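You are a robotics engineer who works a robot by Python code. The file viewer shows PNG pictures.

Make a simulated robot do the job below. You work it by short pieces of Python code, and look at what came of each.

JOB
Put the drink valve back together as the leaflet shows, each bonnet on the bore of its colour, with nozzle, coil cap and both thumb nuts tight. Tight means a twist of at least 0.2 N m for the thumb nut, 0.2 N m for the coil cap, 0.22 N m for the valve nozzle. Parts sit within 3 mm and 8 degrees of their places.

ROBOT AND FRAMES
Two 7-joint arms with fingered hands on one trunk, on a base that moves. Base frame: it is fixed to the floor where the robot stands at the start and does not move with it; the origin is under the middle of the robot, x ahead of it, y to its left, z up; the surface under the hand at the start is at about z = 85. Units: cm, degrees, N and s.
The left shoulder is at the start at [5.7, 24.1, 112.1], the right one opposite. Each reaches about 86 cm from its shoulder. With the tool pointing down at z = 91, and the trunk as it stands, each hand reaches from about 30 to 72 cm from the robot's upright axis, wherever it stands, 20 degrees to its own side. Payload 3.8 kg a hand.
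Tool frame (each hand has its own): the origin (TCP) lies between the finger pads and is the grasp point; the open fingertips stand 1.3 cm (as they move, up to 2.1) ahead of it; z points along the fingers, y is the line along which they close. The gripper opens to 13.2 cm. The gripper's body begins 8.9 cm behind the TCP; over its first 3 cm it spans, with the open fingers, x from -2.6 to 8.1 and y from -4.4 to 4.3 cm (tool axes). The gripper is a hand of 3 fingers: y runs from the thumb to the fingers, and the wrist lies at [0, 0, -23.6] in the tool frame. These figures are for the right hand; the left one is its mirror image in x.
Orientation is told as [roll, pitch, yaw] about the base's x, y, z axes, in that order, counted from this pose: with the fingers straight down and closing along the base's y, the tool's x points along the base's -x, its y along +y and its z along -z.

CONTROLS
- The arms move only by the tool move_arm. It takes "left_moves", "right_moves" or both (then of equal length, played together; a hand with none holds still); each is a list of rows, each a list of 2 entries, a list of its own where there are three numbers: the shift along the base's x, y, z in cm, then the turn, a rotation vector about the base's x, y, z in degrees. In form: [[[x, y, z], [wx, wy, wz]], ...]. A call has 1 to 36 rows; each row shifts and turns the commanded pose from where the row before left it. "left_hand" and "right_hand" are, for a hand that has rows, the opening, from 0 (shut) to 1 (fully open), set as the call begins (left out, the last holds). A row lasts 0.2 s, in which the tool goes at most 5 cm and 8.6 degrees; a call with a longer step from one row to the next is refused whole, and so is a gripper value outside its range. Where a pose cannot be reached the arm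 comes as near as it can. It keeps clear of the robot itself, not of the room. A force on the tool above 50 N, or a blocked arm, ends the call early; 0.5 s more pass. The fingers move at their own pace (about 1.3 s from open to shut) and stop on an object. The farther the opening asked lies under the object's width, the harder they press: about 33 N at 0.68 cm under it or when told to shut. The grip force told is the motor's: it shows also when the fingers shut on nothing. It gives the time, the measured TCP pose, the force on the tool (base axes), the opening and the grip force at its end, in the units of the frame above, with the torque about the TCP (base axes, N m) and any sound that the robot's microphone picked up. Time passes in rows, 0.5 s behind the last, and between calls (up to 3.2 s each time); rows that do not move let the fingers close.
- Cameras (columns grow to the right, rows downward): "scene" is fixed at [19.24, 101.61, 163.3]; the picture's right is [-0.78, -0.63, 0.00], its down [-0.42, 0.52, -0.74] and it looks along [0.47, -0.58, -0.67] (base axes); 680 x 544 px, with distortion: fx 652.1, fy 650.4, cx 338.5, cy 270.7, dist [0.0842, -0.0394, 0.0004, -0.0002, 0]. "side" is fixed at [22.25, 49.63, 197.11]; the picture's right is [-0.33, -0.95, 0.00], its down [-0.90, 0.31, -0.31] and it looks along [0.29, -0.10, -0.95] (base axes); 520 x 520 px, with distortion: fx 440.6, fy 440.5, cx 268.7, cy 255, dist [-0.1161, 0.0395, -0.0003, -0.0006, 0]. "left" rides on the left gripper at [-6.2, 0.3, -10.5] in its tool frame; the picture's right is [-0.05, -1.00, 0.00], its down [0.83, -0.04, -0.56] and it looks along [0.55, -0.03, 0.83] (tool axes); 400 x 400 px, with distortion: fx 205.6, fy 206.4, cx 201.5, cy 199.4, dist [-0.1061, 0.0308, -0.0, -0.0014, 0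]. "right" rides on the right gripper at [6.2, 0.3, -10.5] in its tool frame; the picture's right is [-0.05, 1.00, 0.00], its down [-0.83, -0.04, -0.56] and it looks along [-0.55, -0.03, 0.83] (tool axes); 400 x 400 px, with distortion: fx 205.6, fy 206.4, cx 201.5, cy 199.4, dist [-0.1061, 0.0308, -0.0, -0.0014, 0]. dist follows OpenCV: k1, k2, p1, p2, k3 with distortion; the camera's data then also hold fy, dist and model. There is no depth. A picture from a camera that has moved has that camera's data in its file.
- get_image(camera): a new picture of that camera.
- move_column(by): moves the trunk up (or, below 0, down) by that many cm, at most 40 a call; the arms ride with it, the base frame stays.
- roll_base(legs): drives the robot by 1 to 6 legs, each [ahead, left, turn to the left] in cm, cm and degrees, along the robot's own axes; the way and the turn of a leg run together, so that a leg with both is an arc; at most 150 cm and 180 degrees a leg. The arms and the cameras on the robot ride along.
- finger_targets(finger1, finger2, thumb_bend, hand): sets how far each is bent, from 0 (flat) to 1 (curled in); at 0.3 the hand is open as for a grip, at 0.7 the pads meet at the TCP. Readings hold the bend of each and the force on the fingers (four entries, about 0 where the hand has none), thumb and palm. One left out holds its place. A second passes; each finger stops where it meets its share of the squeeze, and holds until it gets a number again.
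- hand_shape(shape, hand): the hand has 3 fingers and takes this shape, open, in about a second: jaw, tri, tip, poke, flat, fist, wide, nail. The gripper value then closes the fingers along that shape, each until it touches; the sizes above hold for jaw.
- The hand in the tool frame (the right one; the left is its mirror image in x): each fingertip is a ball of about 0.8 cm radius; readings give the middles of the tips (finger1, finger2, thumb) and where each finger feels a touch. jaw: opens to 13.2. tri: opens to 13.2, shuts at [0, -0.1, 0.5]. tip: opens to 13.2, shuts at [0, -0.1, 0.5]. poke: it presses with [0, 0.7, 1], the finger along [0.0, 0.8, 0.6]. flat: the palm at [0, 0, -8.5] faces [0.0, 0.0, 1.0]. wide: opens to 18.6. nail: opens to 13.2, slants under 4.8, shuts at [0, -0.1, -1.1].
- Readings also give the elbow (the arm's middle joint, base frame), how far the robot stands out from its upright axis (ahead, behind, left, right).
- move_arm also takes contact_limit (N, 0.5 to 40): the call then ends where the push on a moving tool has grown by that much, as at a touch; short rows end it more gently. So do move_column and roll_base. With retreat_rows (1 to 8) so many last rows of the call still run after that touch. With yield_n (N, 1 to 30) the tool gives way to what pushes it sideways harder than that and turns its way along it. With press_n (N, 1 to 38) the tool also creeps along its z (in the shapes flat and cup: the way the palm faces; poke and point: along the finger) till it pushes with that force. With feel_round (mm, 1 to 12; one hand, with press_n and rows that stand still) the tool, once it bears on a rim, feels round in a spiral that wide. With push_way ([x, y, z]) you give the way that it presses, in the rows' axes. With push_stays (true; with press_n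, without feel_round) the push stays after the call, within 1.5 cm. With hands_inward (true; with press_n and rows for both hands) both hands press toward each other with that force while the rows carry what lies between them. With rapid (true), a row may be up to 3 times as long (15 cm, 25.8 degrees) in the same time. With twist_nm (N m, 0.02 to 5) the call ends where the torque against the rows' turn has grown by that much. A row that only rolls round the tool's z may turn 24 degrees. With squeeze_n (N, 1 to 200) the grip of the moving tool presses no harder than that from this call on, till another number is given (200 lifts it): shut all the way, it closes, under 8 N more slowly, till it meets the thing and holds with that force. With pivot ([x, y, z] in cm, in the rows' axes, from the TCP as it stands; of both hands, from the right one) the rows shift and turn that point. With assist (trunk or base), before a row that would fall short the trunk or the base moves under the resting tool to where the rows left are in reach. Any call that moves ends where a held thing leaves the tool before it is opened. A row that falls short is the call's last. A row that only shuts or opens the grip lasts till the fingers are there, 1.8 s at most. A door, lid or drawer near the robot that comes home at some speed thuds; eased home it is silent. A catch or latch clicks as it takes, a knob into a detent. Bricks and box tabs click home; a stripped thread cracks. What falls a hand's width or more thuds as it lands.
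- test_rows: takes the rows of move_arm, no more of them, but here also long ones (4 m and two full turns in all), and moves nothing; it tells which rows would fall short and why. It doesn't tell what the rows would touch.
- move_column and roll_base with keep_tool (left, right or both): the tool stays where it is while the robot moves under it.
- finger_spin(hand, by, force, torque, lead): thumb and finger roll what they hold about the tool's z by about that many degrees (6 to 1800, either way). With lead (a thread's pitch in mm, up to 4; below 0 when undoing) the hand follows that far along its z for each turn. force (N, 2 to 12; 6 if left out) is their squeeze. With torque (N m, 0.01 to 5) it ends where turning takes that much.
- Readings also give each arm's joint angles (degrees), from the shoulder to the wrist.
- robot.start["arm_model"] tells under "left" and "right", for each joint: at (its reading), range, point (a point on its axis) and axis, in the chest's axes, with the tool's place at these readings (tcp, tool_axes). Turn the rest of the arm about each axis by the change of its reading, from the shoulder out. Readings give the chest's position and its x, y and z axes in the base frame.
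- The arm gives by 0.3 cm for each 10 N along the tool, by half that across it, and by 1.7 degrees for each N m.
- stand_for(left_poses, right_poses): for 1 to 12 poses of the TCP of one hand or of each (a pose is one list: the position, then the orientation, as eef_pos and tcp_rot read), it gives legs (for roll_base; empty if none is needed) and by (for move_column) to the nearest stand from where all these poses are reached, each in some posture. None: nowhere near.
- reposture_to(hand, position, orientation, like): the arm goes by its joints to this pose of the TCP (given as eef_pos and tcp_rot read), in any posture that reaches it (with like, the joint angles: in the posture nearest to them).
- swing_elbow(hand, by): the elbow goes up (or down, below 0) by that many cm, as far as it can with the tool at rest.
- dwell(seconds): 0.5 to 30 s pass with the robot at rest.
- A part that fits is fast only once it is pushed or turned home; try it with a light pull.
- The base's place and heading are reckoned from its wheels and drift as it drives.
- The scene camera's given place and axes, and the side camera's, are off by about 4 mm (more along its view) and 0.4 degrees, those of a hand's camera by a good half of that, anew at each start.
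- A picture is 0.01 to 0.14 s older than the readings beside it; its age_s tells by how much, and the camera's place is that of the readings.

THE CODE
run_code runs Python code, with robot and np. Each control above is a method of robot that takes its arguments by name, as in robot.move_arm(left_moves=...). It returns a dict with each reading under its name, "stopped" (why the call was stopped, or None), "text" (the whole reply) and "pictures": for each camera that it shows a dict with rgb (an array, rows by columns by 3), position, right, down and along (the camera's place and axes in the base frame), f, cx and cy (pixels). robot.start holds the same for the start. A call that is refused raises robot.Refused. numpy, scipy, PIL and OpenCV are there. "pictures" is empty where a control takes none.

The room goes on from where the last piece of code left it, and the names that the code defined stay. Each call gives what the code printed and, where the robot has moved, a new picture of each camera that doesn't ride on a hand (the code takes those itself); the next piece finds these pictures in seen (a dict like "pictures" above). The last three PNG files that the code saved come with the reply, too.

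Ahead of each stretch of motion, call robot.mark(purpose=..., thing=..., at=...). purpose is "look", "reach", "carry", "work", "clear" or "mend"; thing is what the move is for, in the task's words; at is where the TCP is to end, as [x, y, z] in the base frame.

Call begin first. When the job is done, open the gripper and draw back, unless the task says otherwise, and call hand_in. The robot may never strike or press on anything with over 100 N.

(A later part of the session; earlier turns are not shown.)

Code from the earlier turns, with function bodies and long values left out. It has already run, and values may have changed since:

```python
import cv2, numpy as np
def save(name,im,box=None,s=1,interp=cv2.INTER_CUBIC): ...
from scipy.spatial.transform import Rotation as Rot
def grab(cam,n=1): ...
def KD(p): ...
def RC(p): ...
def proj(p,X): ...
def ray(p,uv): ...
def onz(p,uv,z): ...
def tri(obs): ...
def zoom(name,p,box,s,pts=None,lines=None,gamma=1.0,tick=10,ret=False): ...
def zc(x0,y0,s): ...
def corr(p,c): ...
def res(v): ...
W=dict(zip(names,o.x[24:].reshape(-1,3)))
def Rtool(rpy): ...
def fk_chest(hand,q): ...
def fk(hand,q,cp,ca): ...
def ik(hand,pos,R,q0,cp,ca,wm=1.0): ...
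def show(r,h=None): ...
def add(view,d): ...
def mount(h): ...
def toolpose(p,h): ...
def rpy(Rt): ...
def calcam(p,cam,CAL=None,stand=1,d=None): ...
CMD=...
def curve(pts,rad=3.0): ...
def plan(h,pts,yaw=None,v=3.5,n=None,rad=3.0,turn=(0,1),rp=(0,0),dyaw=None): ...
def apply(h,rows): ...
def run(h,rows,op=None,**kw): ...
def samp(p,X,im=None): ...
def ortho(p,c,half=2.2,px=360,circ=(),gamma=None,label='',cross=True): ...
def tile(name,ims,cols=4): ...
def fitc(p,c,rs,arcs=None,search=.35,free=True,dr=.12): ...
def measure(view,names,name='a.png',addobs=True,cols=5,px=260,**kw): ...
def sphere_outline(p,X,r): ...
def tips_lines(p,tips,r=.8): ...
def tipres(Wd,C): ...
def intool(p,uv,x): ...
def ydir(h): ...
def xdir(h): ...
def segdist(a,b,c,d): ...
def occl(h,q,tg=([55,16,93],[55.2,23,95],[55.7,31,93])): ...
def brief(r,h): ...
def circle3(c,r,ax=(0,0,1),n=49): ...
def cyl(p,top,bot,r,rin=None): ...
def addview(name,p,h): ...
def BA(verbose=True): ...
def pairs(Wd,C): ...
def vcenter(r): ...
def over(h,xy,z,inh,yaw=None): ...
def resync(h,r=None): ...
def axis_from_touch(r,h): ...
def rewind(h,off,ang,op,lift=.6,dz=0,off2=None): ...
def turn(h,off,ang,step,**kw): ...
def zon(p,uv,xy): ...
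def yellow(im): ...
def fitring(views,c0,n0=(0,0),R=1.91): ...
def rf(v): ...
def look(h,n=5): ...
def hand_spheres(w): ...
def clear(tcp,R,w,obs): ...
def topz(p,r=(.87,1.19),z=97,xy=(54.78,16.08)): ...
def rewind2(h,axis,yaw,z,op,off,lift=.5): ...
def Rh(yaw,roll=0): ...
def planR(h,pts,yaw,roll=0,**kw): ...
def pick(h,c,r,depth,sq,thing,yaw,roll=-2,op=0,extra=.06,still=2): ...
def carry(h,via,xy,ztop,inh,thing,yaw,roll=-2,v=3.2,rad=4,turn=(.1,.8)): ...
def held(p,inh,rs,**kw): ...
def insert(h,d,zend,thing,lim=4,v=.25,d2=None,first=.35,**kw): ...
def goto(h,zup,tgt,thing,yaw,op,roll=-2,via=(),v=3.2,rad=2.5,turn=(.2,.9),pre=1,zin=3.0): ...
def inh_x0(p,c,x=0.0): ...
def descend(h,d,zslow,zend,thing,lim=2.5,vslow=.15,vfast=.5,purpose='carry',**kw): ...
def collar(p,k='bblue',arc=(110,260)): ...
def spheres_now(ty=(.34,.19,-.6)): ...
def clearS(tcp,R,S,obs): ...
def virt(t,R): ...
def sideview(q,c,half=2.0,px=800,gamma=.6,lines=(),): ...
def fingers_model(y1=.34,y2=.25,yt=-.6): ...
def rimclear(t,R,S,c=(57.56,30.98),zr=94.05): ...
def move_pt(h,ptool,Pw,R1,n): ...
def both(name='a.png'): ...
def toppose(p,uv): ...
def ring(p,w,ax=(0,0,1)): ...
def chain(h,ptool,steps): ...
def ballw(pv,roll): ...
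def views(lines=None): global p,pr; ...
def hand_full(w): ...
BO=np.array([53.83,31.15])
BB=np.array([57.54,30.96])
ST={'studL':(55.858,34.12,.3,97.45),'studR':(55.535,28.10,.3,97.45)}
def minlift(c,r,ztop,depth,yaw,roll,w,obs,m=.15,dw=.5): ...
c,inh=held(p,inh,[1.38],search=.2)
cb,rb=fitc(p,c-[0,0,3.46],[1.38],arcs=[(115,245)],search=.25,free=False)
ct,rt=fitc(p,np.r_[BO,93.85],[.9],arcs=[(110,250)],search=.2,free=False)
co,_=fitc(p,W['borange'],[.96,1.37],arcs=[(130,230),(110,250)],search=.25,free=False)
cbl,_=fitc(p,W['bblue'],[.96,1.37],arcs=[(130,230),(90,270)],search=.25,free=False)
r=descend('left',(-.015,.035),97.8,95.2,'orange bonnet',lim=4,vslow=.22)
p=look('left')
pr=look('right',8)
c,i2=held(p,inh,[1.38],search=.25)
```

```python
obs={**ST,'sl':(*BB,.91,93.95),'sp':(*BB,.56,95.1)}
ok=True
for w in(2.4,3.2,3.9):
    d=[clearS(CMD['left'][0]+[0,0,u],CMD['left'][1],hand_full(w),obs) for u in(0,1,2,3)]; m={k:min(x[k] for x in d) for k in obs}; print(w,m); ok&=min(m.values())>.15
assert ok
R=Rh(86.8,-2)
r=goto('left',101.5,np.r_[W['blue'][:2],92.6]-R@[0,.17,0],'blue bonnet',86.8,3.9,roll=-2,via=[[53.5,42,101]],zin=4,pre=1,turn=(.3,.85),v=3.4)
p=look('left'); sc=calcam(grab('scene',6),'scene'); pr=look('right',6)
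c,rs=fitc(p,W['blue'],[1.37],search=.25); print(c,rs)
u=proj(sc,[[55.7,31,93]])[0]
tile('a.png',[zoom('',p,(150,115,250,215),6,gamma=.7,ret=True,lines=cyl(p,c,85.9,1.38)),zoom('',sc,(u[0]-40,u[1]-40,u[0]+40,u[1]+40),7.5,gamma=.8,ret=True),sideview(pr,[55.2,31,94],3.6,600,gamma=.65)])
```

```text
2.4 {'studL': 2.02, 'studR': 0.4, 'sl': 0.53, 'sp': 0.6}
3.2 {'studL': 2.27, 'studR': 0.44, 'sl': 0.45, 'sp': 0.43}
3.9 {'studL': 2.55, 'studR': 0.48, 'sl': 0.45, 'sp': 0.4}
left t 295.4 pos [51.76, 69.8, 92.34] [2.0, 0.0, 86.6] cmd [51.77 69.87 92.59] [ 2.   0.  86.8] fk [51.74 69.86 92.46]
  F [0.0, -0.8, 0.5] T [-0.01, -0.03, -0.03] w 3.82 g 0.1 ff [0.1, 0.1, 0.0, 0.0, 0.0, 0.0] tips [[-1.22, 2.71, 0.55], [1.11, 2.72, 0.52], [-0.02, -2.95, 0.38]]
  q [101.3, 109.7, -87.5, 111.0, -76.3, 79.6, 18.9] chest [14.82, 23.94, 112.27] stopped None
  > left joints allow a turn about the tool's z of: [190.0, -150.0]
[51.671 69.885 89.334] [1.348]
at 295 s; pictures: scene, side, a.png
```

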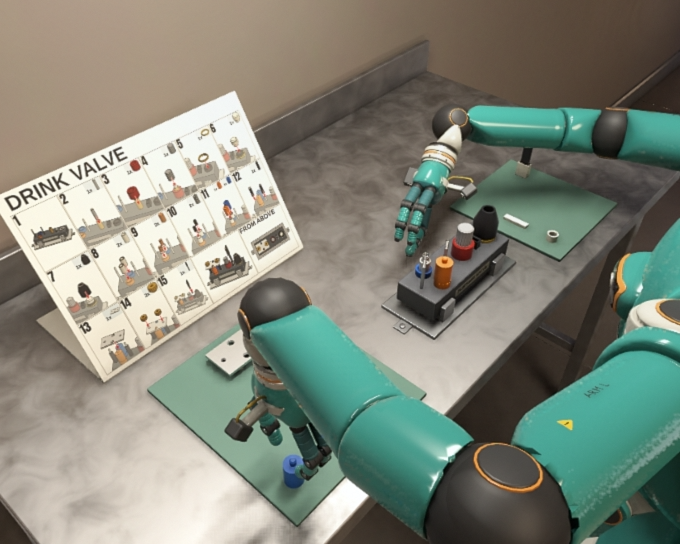

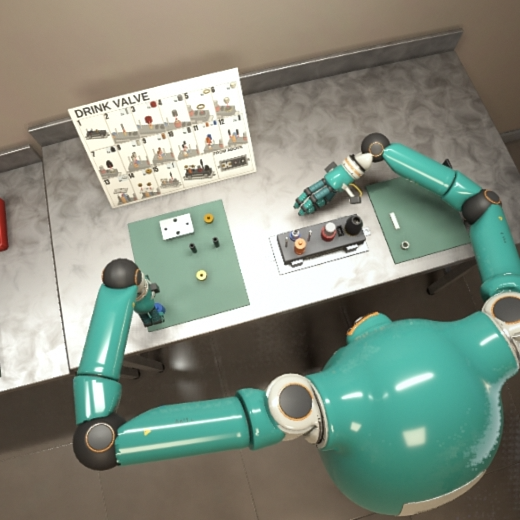

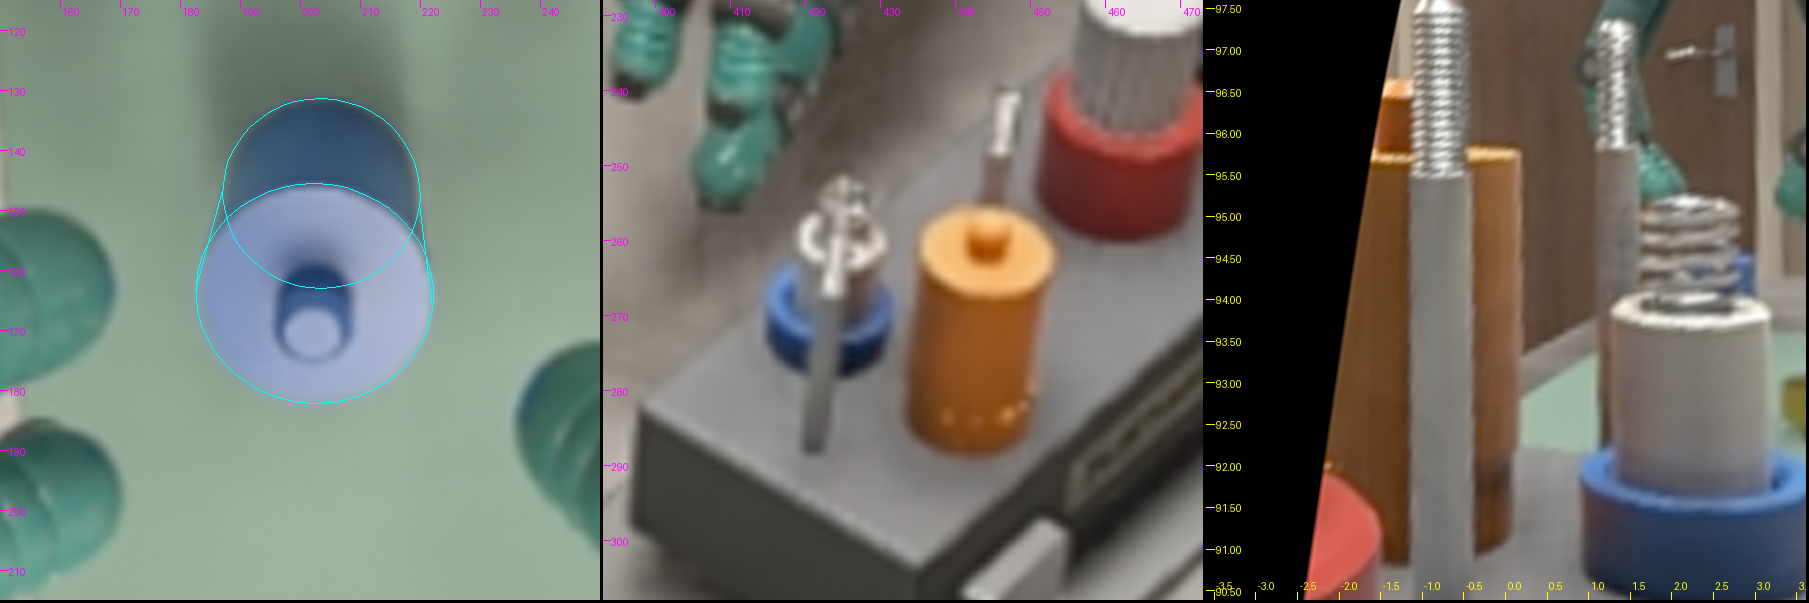

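```python
r=pick('left',c,1.38,.4,6,'blue bonnet',86.8,roll=-2,extra=-.03,still=3)
p=look('left'); c,inh=held(p,p['Rt'].T@(c-p['tcp']),[1.37],search=.25); print(axis_from_touch(r,'left'))
tile('a.png',[zoom('',p,(150,125,250,225),7,gamma=.7,ret=True,lines=cyl(p,c,85.87,1.38))])
obs={**ST,'b':(*BO,1.38,95.55),'n':(*BO,.45,96.4)}
R=Rh(86.8,-2)
for lift in(.6,.8,1,1.2):
    t=np.r_[BB,95.54+lift]-R@inh; print(lift,[min(clearS(t,R,hand_full(w),obs).values()) for w in(1.9,2.5,3)])
```

```text
left t 296.6 pos [51.89, 69.75, 89.48] [2.0, -0.1, 87.1] cmd [51.84 69.88 89.38] [ 2.   0.  86.8] fk [51.92 69.84 89.52]
  F [0.8, -0.6, -0.1] T [-0.01, -0.02, 0.05] w 3.82 g 0.0 ff [0.0, 0.1, 0.1, 0.0, 0.0, 0.0] tips [[-1.22, 2.71, 0.55], [1.11, 2.72, 0.52], [-0.02, -2.95, 0.38]]
  q [98.1, 108.2, -89.1, 111.0, -78.1, 74.8, 19.9] chest [14.81, 23.94, 112.27] stopped None
  > left joints allow a turn about the tool's z of: [190.0, -150.0]
left t 298.1 pos [51.9, 69.77, 89.47] [2.0, -0.1, 87.1] cmd [51.84 69.88 89.38] [ 2.   0.  86.8] fk [51.93 69.84 89.52]
  F [-0.1, -0.4, -0.6] T [-0.03, -0.03, -0.02] w 1.87 g 6.4 ff [3.6, 2.9, 0.0, 0.0, 5.9, 0.0] tips [[-1.22, 1.93, 0.61], [1.18, 2.0, 0.45], [-0.05, -1.64, 0.38]]
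  q [98.1, 108.2, -89.1, 111.0, -78.1, 74.8, 19.9] chest [14.82, 23.94, 112.27] stopped None
  > left_mean force: [0.07, 0.07, 0.16]
  > left_touch: [[-0.78, 1.39, 0.4], [0.8, 1.56, 0.5], [0.06, -0.95, 0.37]]
  > right_mean force: [0.19, 0.18, -0.16]
  > left joints allow a turn about the tool's z of: [190.0, -150.0]
held top [51.5  69.75 89.33] [1.35] in hand [0.1  0.31 0.21]
[0.126 0.395]
0.6 [0.2, -0.04, -0.05]
0.8 [0.25, 0.15, -0.05]
1 [0.4, 0.21, 0.1]
1.2 [0.52, 0.35, 0.17]
at 298 s; pictures: scene, side, a.png
```

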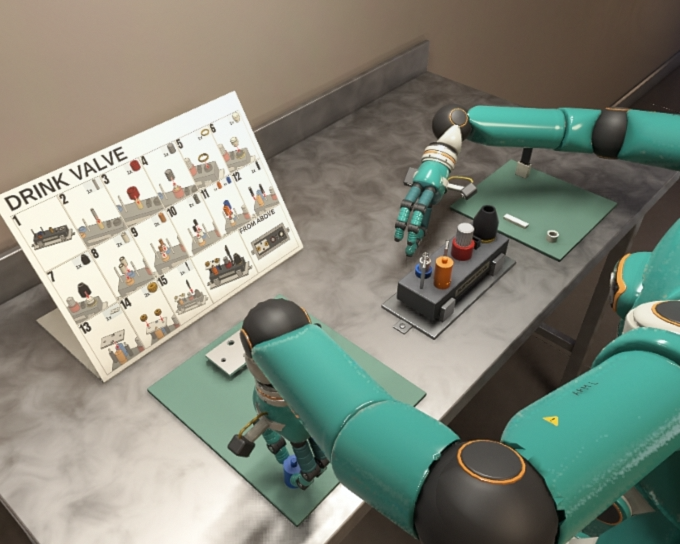

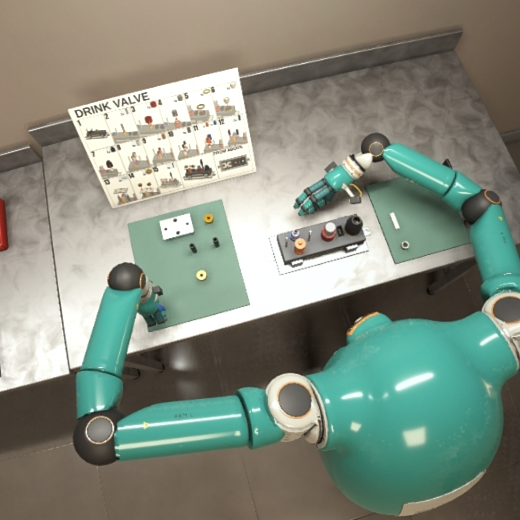

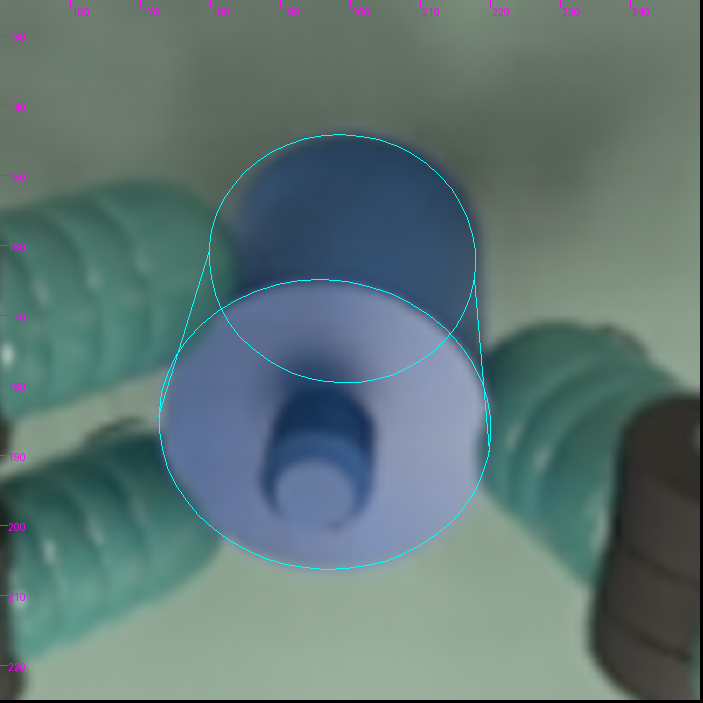

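```python
r=carry('left',[96,[57.5,41,102],102],BB,101.7,inh,'blue bonnet',86.8,roll=-3.5,rad=4)
p=look('left'); pr=look('right',8)
c,inh=held(p,inh,[1.37],search=.2); inh=inh_x0(p,c,.04); c=p['tcp']+p['Rt']@inh; print(inh,c)
cb,rb=fitc(p,c-[0,0,3.46],[1.37],arcs=[(115,245)],search=.25,free=False); print('bottom',cb,cb-c)
ct,rt=fitc(p,np.r_[BB,93.85],[.9],arcs=[(110,250)],search=.2,free=False); print('sleeve b',ct)
cbl,_=fitc(p,W['bblue'],[.96,1.37],arcs=[(130,230),(110,250)],search=.25,free=False); print('collar b',cbl)
co,_=fitc(p,np.r_[BO,95.54],[1.37],arcs=[(60,300)],search=.25,free=False); print('orange top',co)
tile('a.png',[zoom('',p,(130,105,250,225),5.5,gamma=.7,ret=True,lines=cyl(p,c,cb,1.37)+[proj(p,circle3(ct,.9)),proj(p,circle3(co,1.37)),proj(p,circle3(cbl,1.37))]),zoom('',p,(130,105,250,225),5.5,gamma=.7,ret=True),sideview(pr,[57.5,31,96.5],4.5,660,gamma=.65)])
```

```text
left t 301.8 pos [57.84, 31.02, 101.78] [3.3, -0.1, 86.6] cmd [ 57.87  31.05 101.89] [ 3.5  0.  86.8] fk [ 57.99  31.13 101.77]
  F [1.1, -0.5, 0.4] T [-0.01, 0.05, 0.02] w 1.87 g 5.9 ff [3.6, 2.7, 0.1, 0.1, 6.1, 0.1] tips [[-1.22, 1.93, 0.61], [1.24, 1.94, 0.51], [-0.05, -1.64, 0.38]]
  q [122.8, 53.3, -80.0, 99.3, -68.1, 91.4, 69.5] chest [14.78, 24.01, 112.47] stopped None
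  > left_touch: [[-0.73, 1.41, 0.53], [0.81, 1.38, 0.55], [-0.08, -0.99, 0.33]]
  > left joints allow a turn about the tool's z of: [240.0, -110.0]
held top [ 57.57  30.98 101.65] [1.37] in hand [0.13 0.29 0.21]
[0.04  0.291 0.057] [ 57.578  31.064 101.796]
bottom [57.647 31.003 98.336] [ 0.069 -0.061 -3.46 ]
sleeve b [57.368 30.761 93.85 ]
collar b [57.503 31.013 92.054]
orange top [53.933 31.164 95.54 ]
at 302 s; pictures: scene, side, a.png
```

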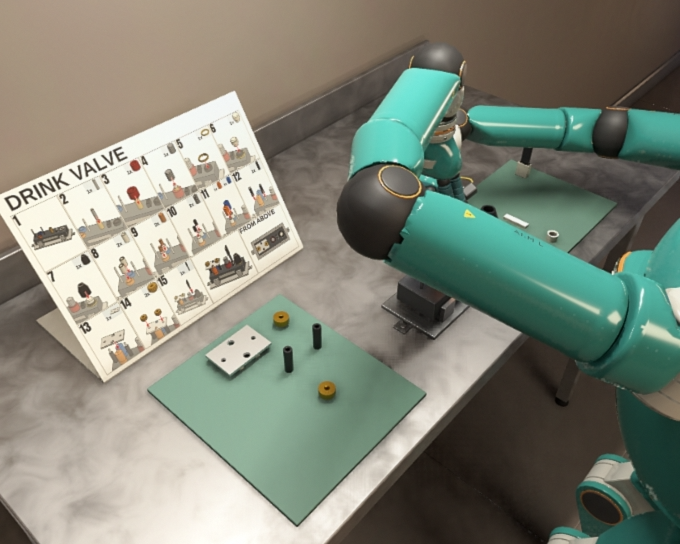

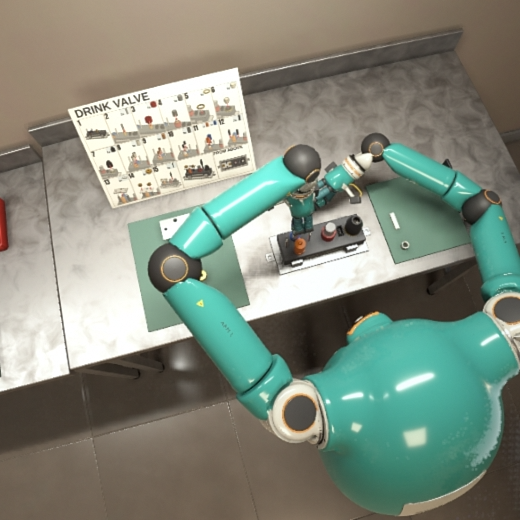

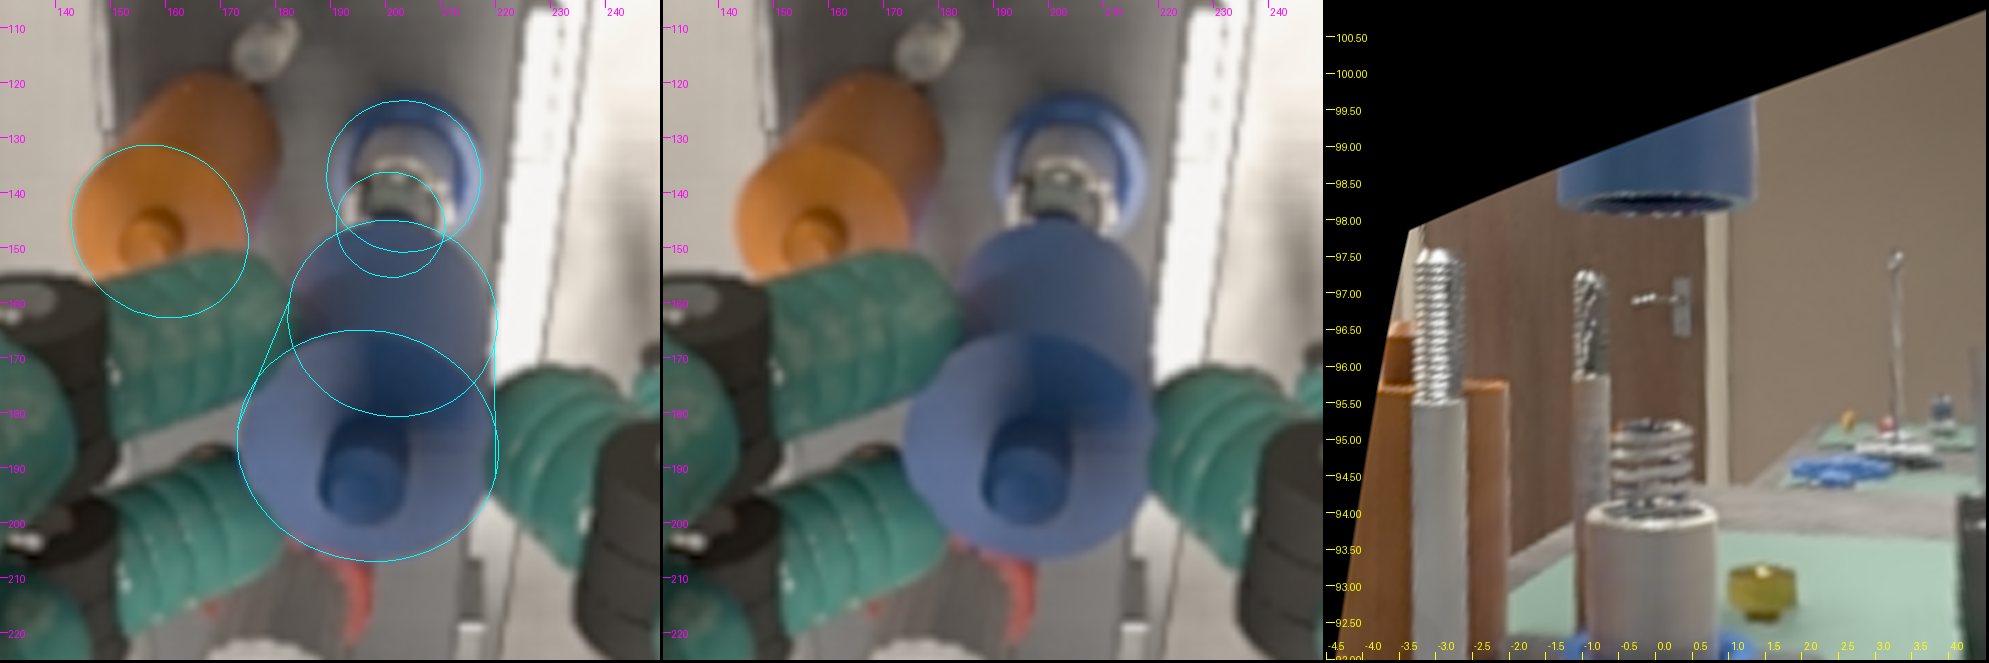

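```python
print(CMD['left'][0])
r=descend('left',(-.1,-.02),97.8,96.45,'blue bonnet',lim=3,vslow=.2)
p=look('left'); pr=look('right',8); c,i2=held(p,inh,[1.37],search=.25); print(p['tcp'])
print([min(clearS(CMD['left'][0],CMD['left'][1],hand_full(w),obs).values()) for w in(2.1,2.5,3)])
tile('a.png',[zoom('',p,(130,105,250,225),6,gamma=.7,ret=True),sideview(pr,[56.5,31,94.5],3.6,720,gamma=.65)])
```

```text
[ 57.873  31.087 101.836]
left t 305.3 pos [57.84, 30.99, 96.45] [3.3, 0.0, 86.6] cmd [57.77 31.07 96.45] [ 3.3 -0.  86.7] fk [57.89 31.03 96.48]
  F [-0.5, -0.6, -1.2] T [-0.04, -0.01, 0.0] w 1.87 g 6.1 ff [3.6, 2.9, 0.0, 0.0, 6.0, 0.1] tips [[-1.22, 1.93, 0.61], [1.24, 1.94, 0.51], [-0.05, -1.64, 0.38]]
  q [118.0, 52.5, -82.1, 102.3, -73.1, 86.4, 71.2] chest [14.77, 24.01, 112.47] stopped None
  > left_touch: [[-0.8, 1.35, 0.5], [0.68, 1.39, 0.54], [0.0, -1.03, 0.43]]
  > left joints allow a turn about the tool's z of: [240.0, -130.0]
held top [57.49 30.99 96.47] [1.35] in hand [0.03 0.28 0.06]
[57.777 31.013 96.507]
[0.18, 0.08, -0.07]
at 305 s; pictures: scene, side, a.png
```

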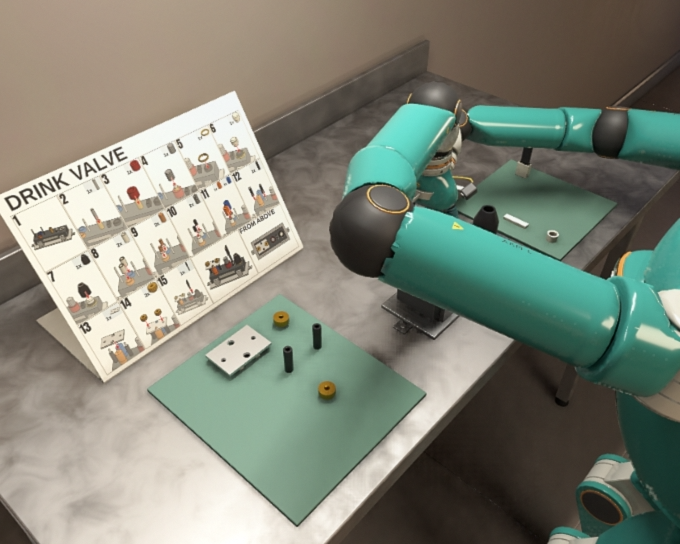

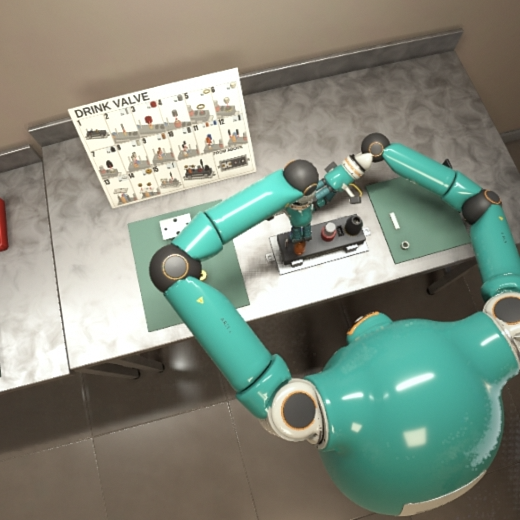

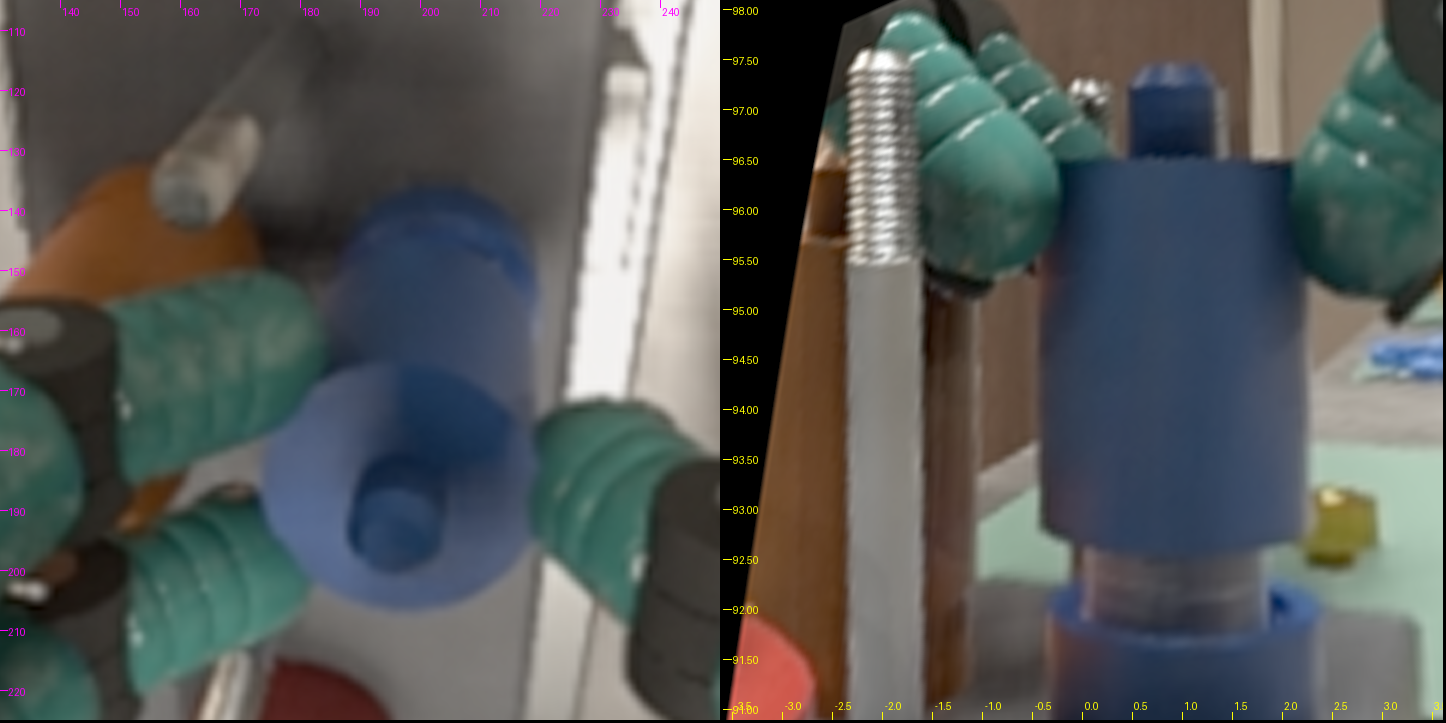

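```python
robot.mark(purpose='clear',thing='blue bonnet',at=CMD['left'][0].tolist())
r=run('left',[[[0,0,.08],[0,0,0]]],op=2.7)
p=look('left'); pr=look('right',8)
tile('a.png',[zoom('',p,(130,105,250,225),6,gamma=.7,ret=True),sideview(pr,[56.5,31,94.5],3.6,720,gamma=.65)])
```

```text
left t 306.4 pos [57.83, 30.99, 96.47] [3.3, 0.0, 86.6] cmd [57.78 31.01 96.59] [ 3.3 -0.  86.8] fk [57.85 31.02 96.49]
  F [-0.3, 0.7, 0.3] T [0.01, 0.02, 0.0] w 2.62 g 0.0 ff [0.0, 0.1, 0.0, 0.0, 0.1, 0.0] tips [[-1.18, 2.23, 0.68], [1.22, 2.34, 0.55], [-0.03, -2.21, 0.48]]
  q [118.0, 52.5, -82.1, 102.3, -73.0, 86.4, 71.2] chest [14.77, 24.01, 112.47] stopped None
  > left joints allow a turn about the tool's z of: [240.0, -130.0]
at 306 s; pictures: scene, side, a.png
```

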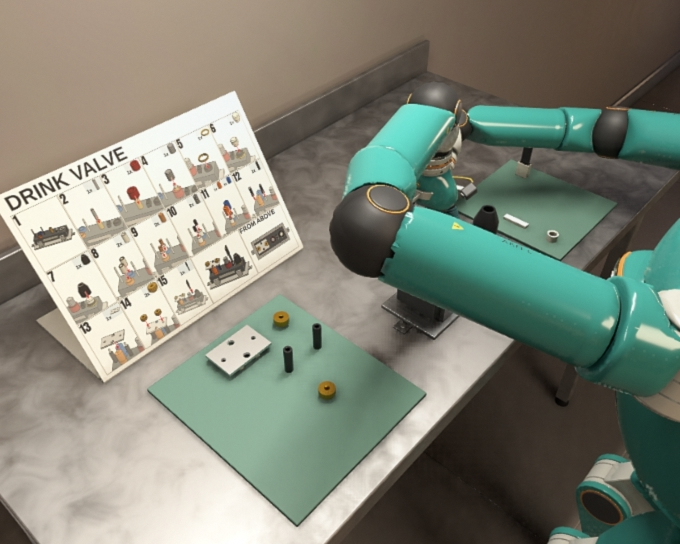

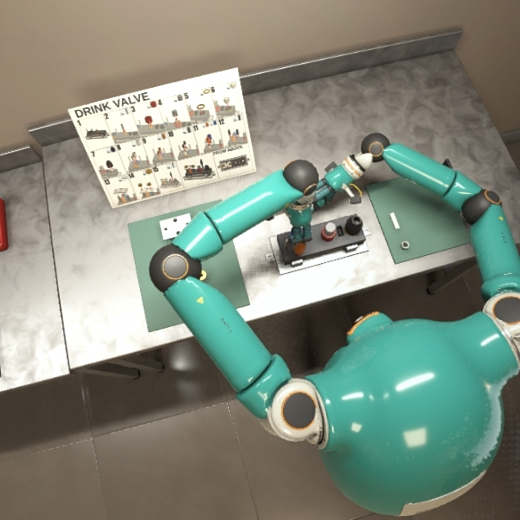

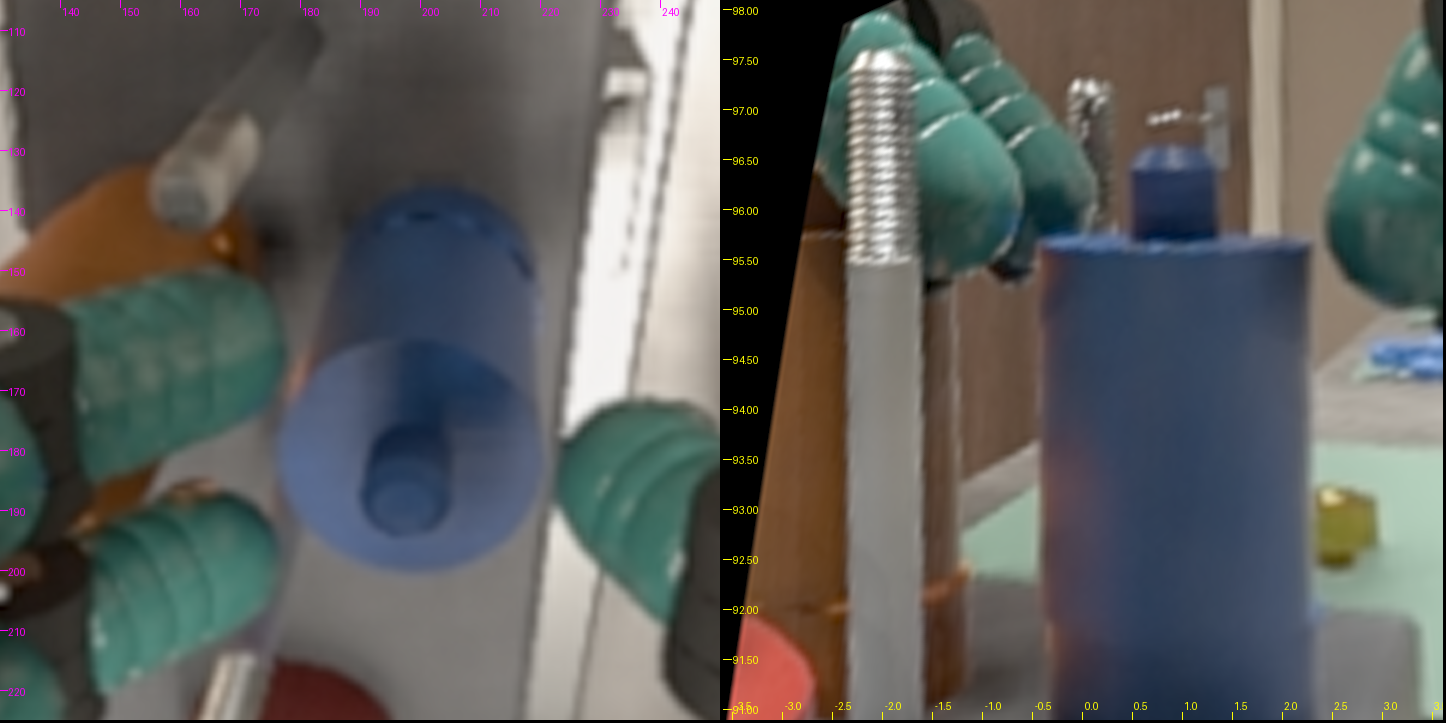

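```python
BON={'bo':(*BO,1.38,95.55),'no':(*BO,.45,96.45),'bb':(*BB,1.38,95.55),'nb':(*BB,.45,96.45),'cap':(55.21,22.87,1.4,96.85),'noz':(54.79,16.08,1.5,96.8)}
for k in ST:
    o={**BON,**{j:ST[j] for j in ST if j!=k}}
    print(k,[(y,minlift(np.array(ST[k][:2]),.64,95.55,.55,y,-3,0.4,o,dw=1.2)) for y in(-3.2,20,45,86.8)])
R=Rh(-3.2,-2.5)
r=goto('left',101.5,np.r_[W['spacerB'][:2],93.6]-R@[0,.35,0],'spacer',-3.2,2.2,roll=-2.5,via=[[61,42,101]],zin=4,pre=0,turn=(.2,.9),v=3.0)
p=look('left'); sc=calcam(grab('scene',6),'scene'); pr=look('right',6)
c,rs=fitc(p,W['spacerB'],[.33,.64],search=.25); print(c,rs)
u=proj(sc,[[55.7,31,93]])[0]
tile('a.png',[zoom('',p,(160,125,240,205),7.5,gamma=.5,ret=True,lines=cyl(p,c,85.9,.64)),zoom('',sc,(u[0]-40,u[1]-40,u[0]+40,u[1]+40),7.5,gamma=.8,ret=True),sideview(pr,[55.7,31,94],3.6,600,gamma=.65)])
```

```text
studL [(-3.2, np.float64(1.3)), (20, np.float64(1.7)), (45, np.float64(1.7)), (86.8, np.float64(1.6))]
studR [(-3.2, np.float64(1.65)), (20, np.float64(1.65)), (45, np.float64(1.25)), (86.8, np.float64(1.65))]
left t 310.5 pos [64.29, 56.5, 93.63] [2.7, -0.1, -3.2] cmd [64.25 56.5  93.58] [ 2.5 -0.  -3.2] fk [64.35 56.59 93.56]
  F [-0.6, -0.1, -0.2] T [-0.02, -0.03, -0.03] w 2.24 g 0.1 ff [0.1, 0.1, 0.0, 0.1, 0.1, 0.1] tips [[-1.24, 1.91, 0.55], [1.21, 1.87, 0.47], [0.04, -2.03, 0.4]]
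  q [101.9, 79.7, -76.9, 96.6, -82.7, 87.8, -53.3] chest [14.78, 24.01, 112.44] stopped None
  > left joints allow a turn about the tool's z of: [120.0, -220.0]
[64.203 56.747 90.415] [0.356 0.657]
at 310 s; pictures: scene, side, a.png
```

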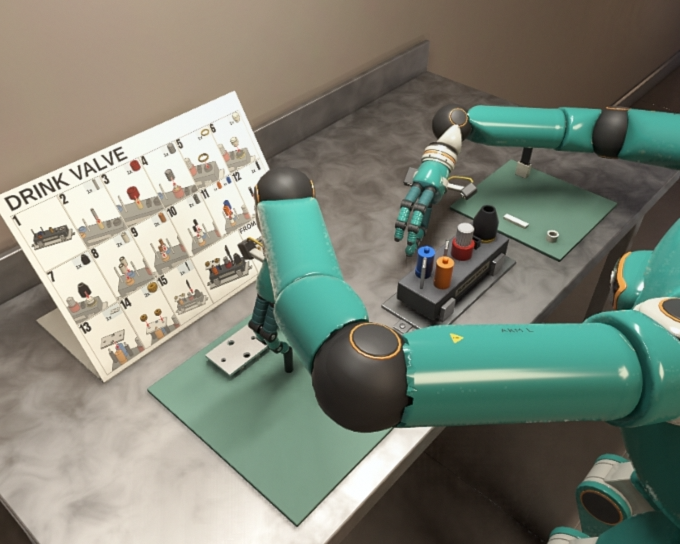

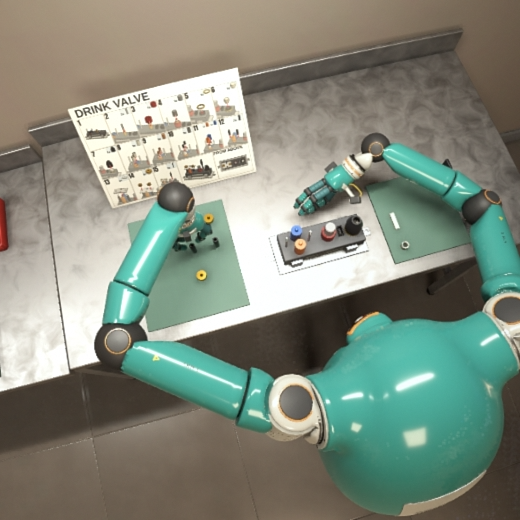

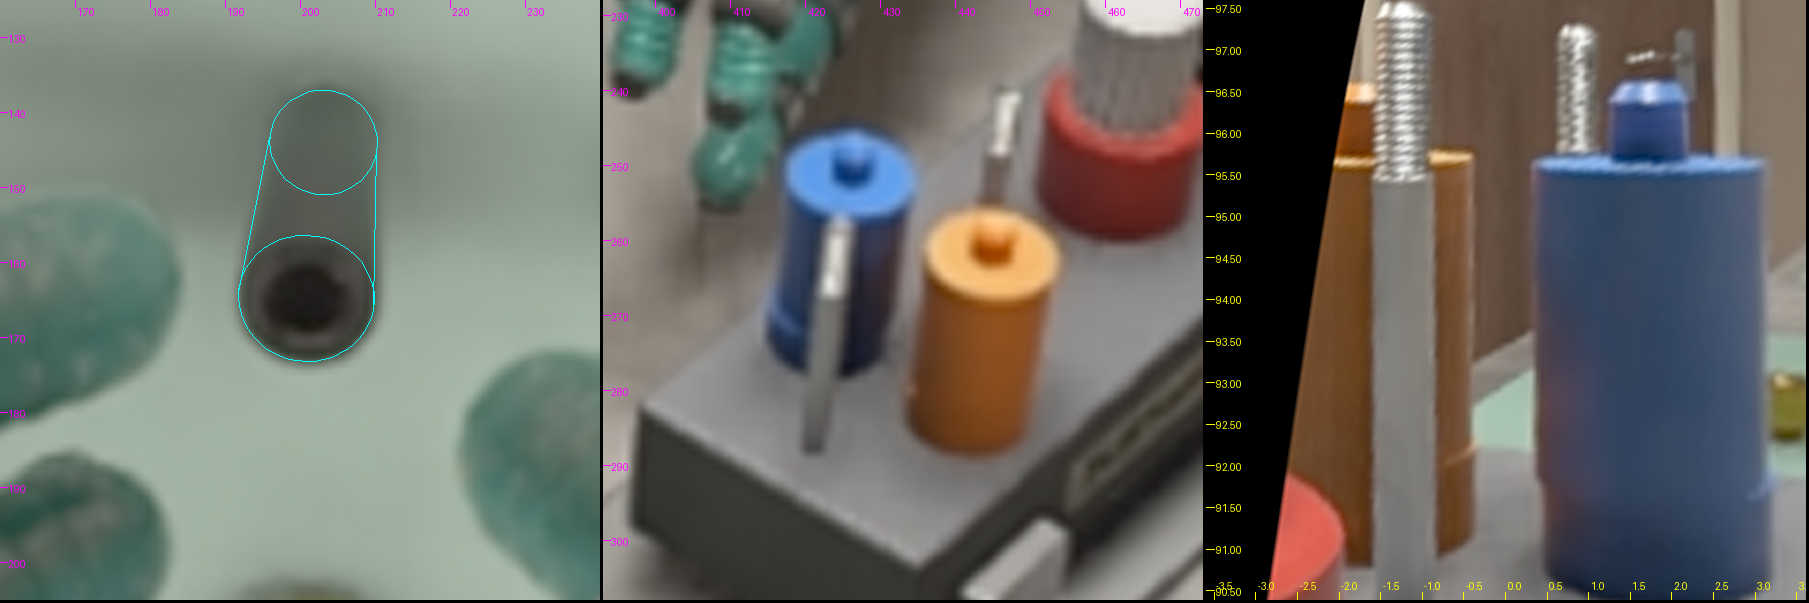

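```python
r=pick('left',c,.65,.6,4,'spacer',-3.2,roll=-2.5,extra=.03,still=3)
p=look('left'); c,inh=held(p,p['Rt'].T@(c-p['tcp']),[.35,.65],search=.25); print(axis_from_touch(r,'left'))
tile('a.png',[zoom('',p,(160,135,240,215),9,gamma=.5,ret=True,lines=cyl(p,c,85.87,.65)),zoom('',p,(160,135,240,215),9,gamma=.5,ret=True)])
```

```text
left t 311.8 pos [64.24, 56.41, 90.24] [2.7, -0.1, -3.1] cmd [64.18 56.37 90.25] [ 2.5  0.  -3.2] fk [64.24 56.44 90.17]
  F [0.0, 0.1, -0.4] T [-0.06, 0.01, -0.01] w 2.24 g 0.0 ff [0.1, 0.1, 0.1, 0.0, 0.0, 0.0] tips [[-1.24, 1.91, 0.55], [1.21, 1.87, 0.47], [0.04, -2.03, 0.4]]
  q [98.5, 78.8, -77.8, 97.3, -84.9, 84.0, -52.3] chest [14.78, 24.0, 112.44] stopped None
  > left joints allow a turn about the tool's z of: [120.0, -220.0]
left t 313.4 pos [64.25, 56.43, 90.26] [2.7, -0.1, -3.1] cmd [64.18 56.37 90.25] [ 2.5  0.  -3.2] fk [64.27 56.49 90.17]
  F [-0.6, 0.0, -0.4] T [0.04, 0.05, 0.0] w 0.45 g 3.6 ff [1.6, 2.8, 0.1, 0.0, 3.4, 0.1] tips [[-1.2, 0.68, 0.55], [1.2, 1.1, 0.57], [0.05, -1.05, 0.42]]
  q [98.5, 78.8, -77.8, 97.3, -85.0, 84.0, -52.3] chest [14.78, 24.01, 112.44] stopped None
  > left_mean force: [0.14, 0.22, 0.27]
  > left_touch: [[-0.48, 0.55, 0.63], [0.7, 0.58, 0.5], [0.14, -0.37, 0.41]]
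  > right_mean force: [-0.1, 0.1, 0.04]
  > left joints allow a turn about the tool's z of: [120.0, -220.0]
held top [63.92 56.7  90.42] [0.37 0.65] in hand [ 0.27  0.25 -0.16]
[0.117 0.284]
at 313 s; pictures: scene, side, a.png
```

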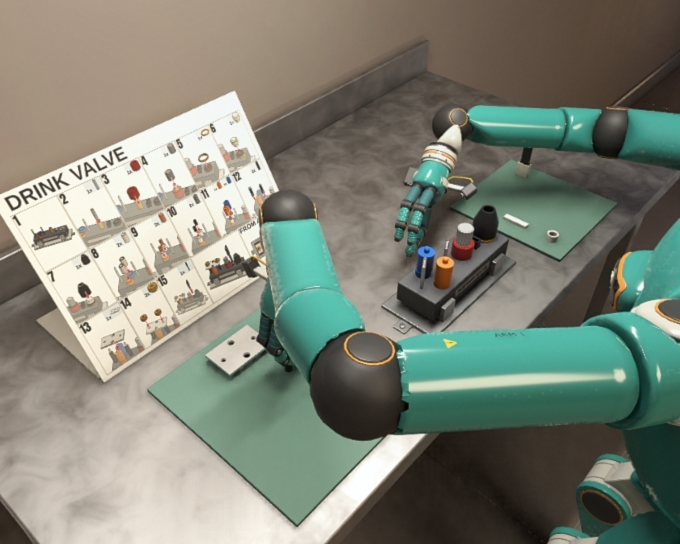

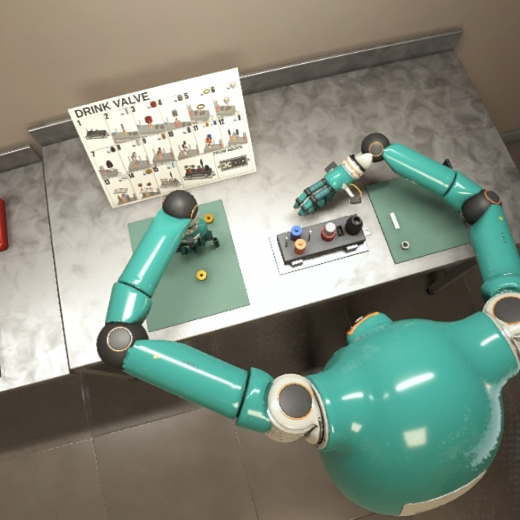

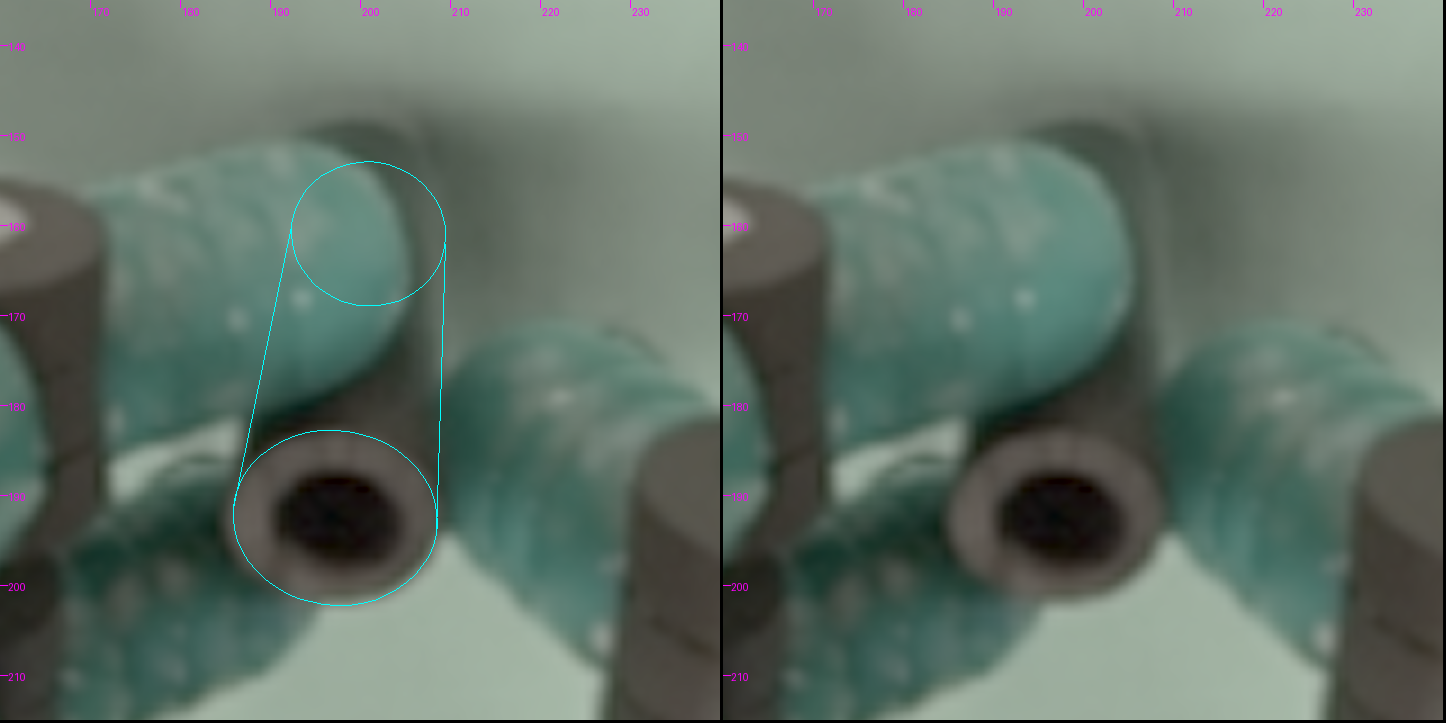

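```python
foot=onz(p,[199.6,156.6],85.87); print('foot',foot,'lean',np.degrees((foot-c)[:2]/4.55))
ft=p['Rt'].T@(foot-p['tcp']); print('foot in tool',ft)
def upright(yaw,a_tool):
    """hand orientation at this yaw for which the tool-frame direction a_tool points straight down"""
    R0=Rtool([0,0,yaw]); a=R0@(np.array(a_tool)/np.linalg.norm(a_tool)); v=np.cross(a,[0,0,-1]); s=np.linalg.norm(v)
    return Rot.from_rotvec(v/s*np.arcsin(s)).as_matrix()@R0 if s>1e-6 else R0
def carryR(h,via,P,ptool,thing,R,v=3.2,rad=4,turn=(.1,.8)):
    tgt=np.array(P,float)-R@np.array(ptool); robot.mark(purpose='carry',thing=thing,at=tgt.tolist())
    p0=CMD[h][0]; pts=[np.r_[p0[:2],via[0]]]+[np.array(q,float) for q in via[1:-1]]+[np.r_[tgt[:2],via[-1]],tgt]; e=rpy(R)
    rows=plan(h,pts,yaw=e[2],rp=(e[0],e[1]),v=v,rad=rad,turn=turn); t=robot.test_rows(**{h+'_moves':rows})['text']
    assert 'every row is in reach' in t,t
    return run(h,rows)
R=upright(-3.2,ft-inh); print(rpy(R))
r=carryR('left',[99,[57.5,41,103.3],103.3],[55.86,34.12,98.2],ft,'spacer',R)
p=look('left'); pr=look('right',8)
c,inh=held(p,inh,[.37,.65],search=.2); print(axis_from_touch(r,'left'))
fw=p['tcp']+p['Rt']@ft
tile('a.png',[zoom('',p,(160,125,240,215),8,gamma=.5,ret=True,lines=cyl(p,c,fw,.65)+[proj(p,circle3([55.86,34.12,97.45],.3))]),zoom('',p,(160,125,240,215),8,gamma=.5,ret=True),sideview(pr,[55.86,34.12,98.2],2.4,720,gamma=.6)[:,100:-100]])
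```

```text
foot [64.28  56.801 85.87 ] lean [4.581 1.261]
foot in tool [-0.08   0.151  4.389]
[ 1.228  4.456 -3.152]
left t 316.2 pos [56.04, 33.73, 102.65] [1.2, 4.6, -3.2] cmd [ 56.11  33.86 102.58] [ 1.2  4.5 -3.2] fk [ 56.12  33.9  102.64]
  F [-0.1, -0.3, -0.9] T [-0.02, -0.01, 0.03] w 0.38 g 3.1 ff [1.4, 2.9, 0.0, 0.1, 2.9, 0.1] tips [[-1.19, 0.8, 0.59], [1.23, 1.0, 0.45], [-0.02, -1.16, 0.4]]
  q [119.3, 57.4, -74.0, 104.0, -68.2, 96.5, -18.7] chest [14.79, 24.01, 112.43] stopped None
  > left_touch: [[-0.52, 0.48, 0.64], [0.77, 0.57, 0.5], [-0.01, -0.39, 0.37]]
  > left joints allow a turn about the tool's z of: [150.0, -200.0]
held top [ 55.81  34.05 102.83] [0.39 0.7 ] in hand [ 0.2   0.23 -0.16]
[0.142 0.283]
at 316 s; pictures: scene, side, a.png
```

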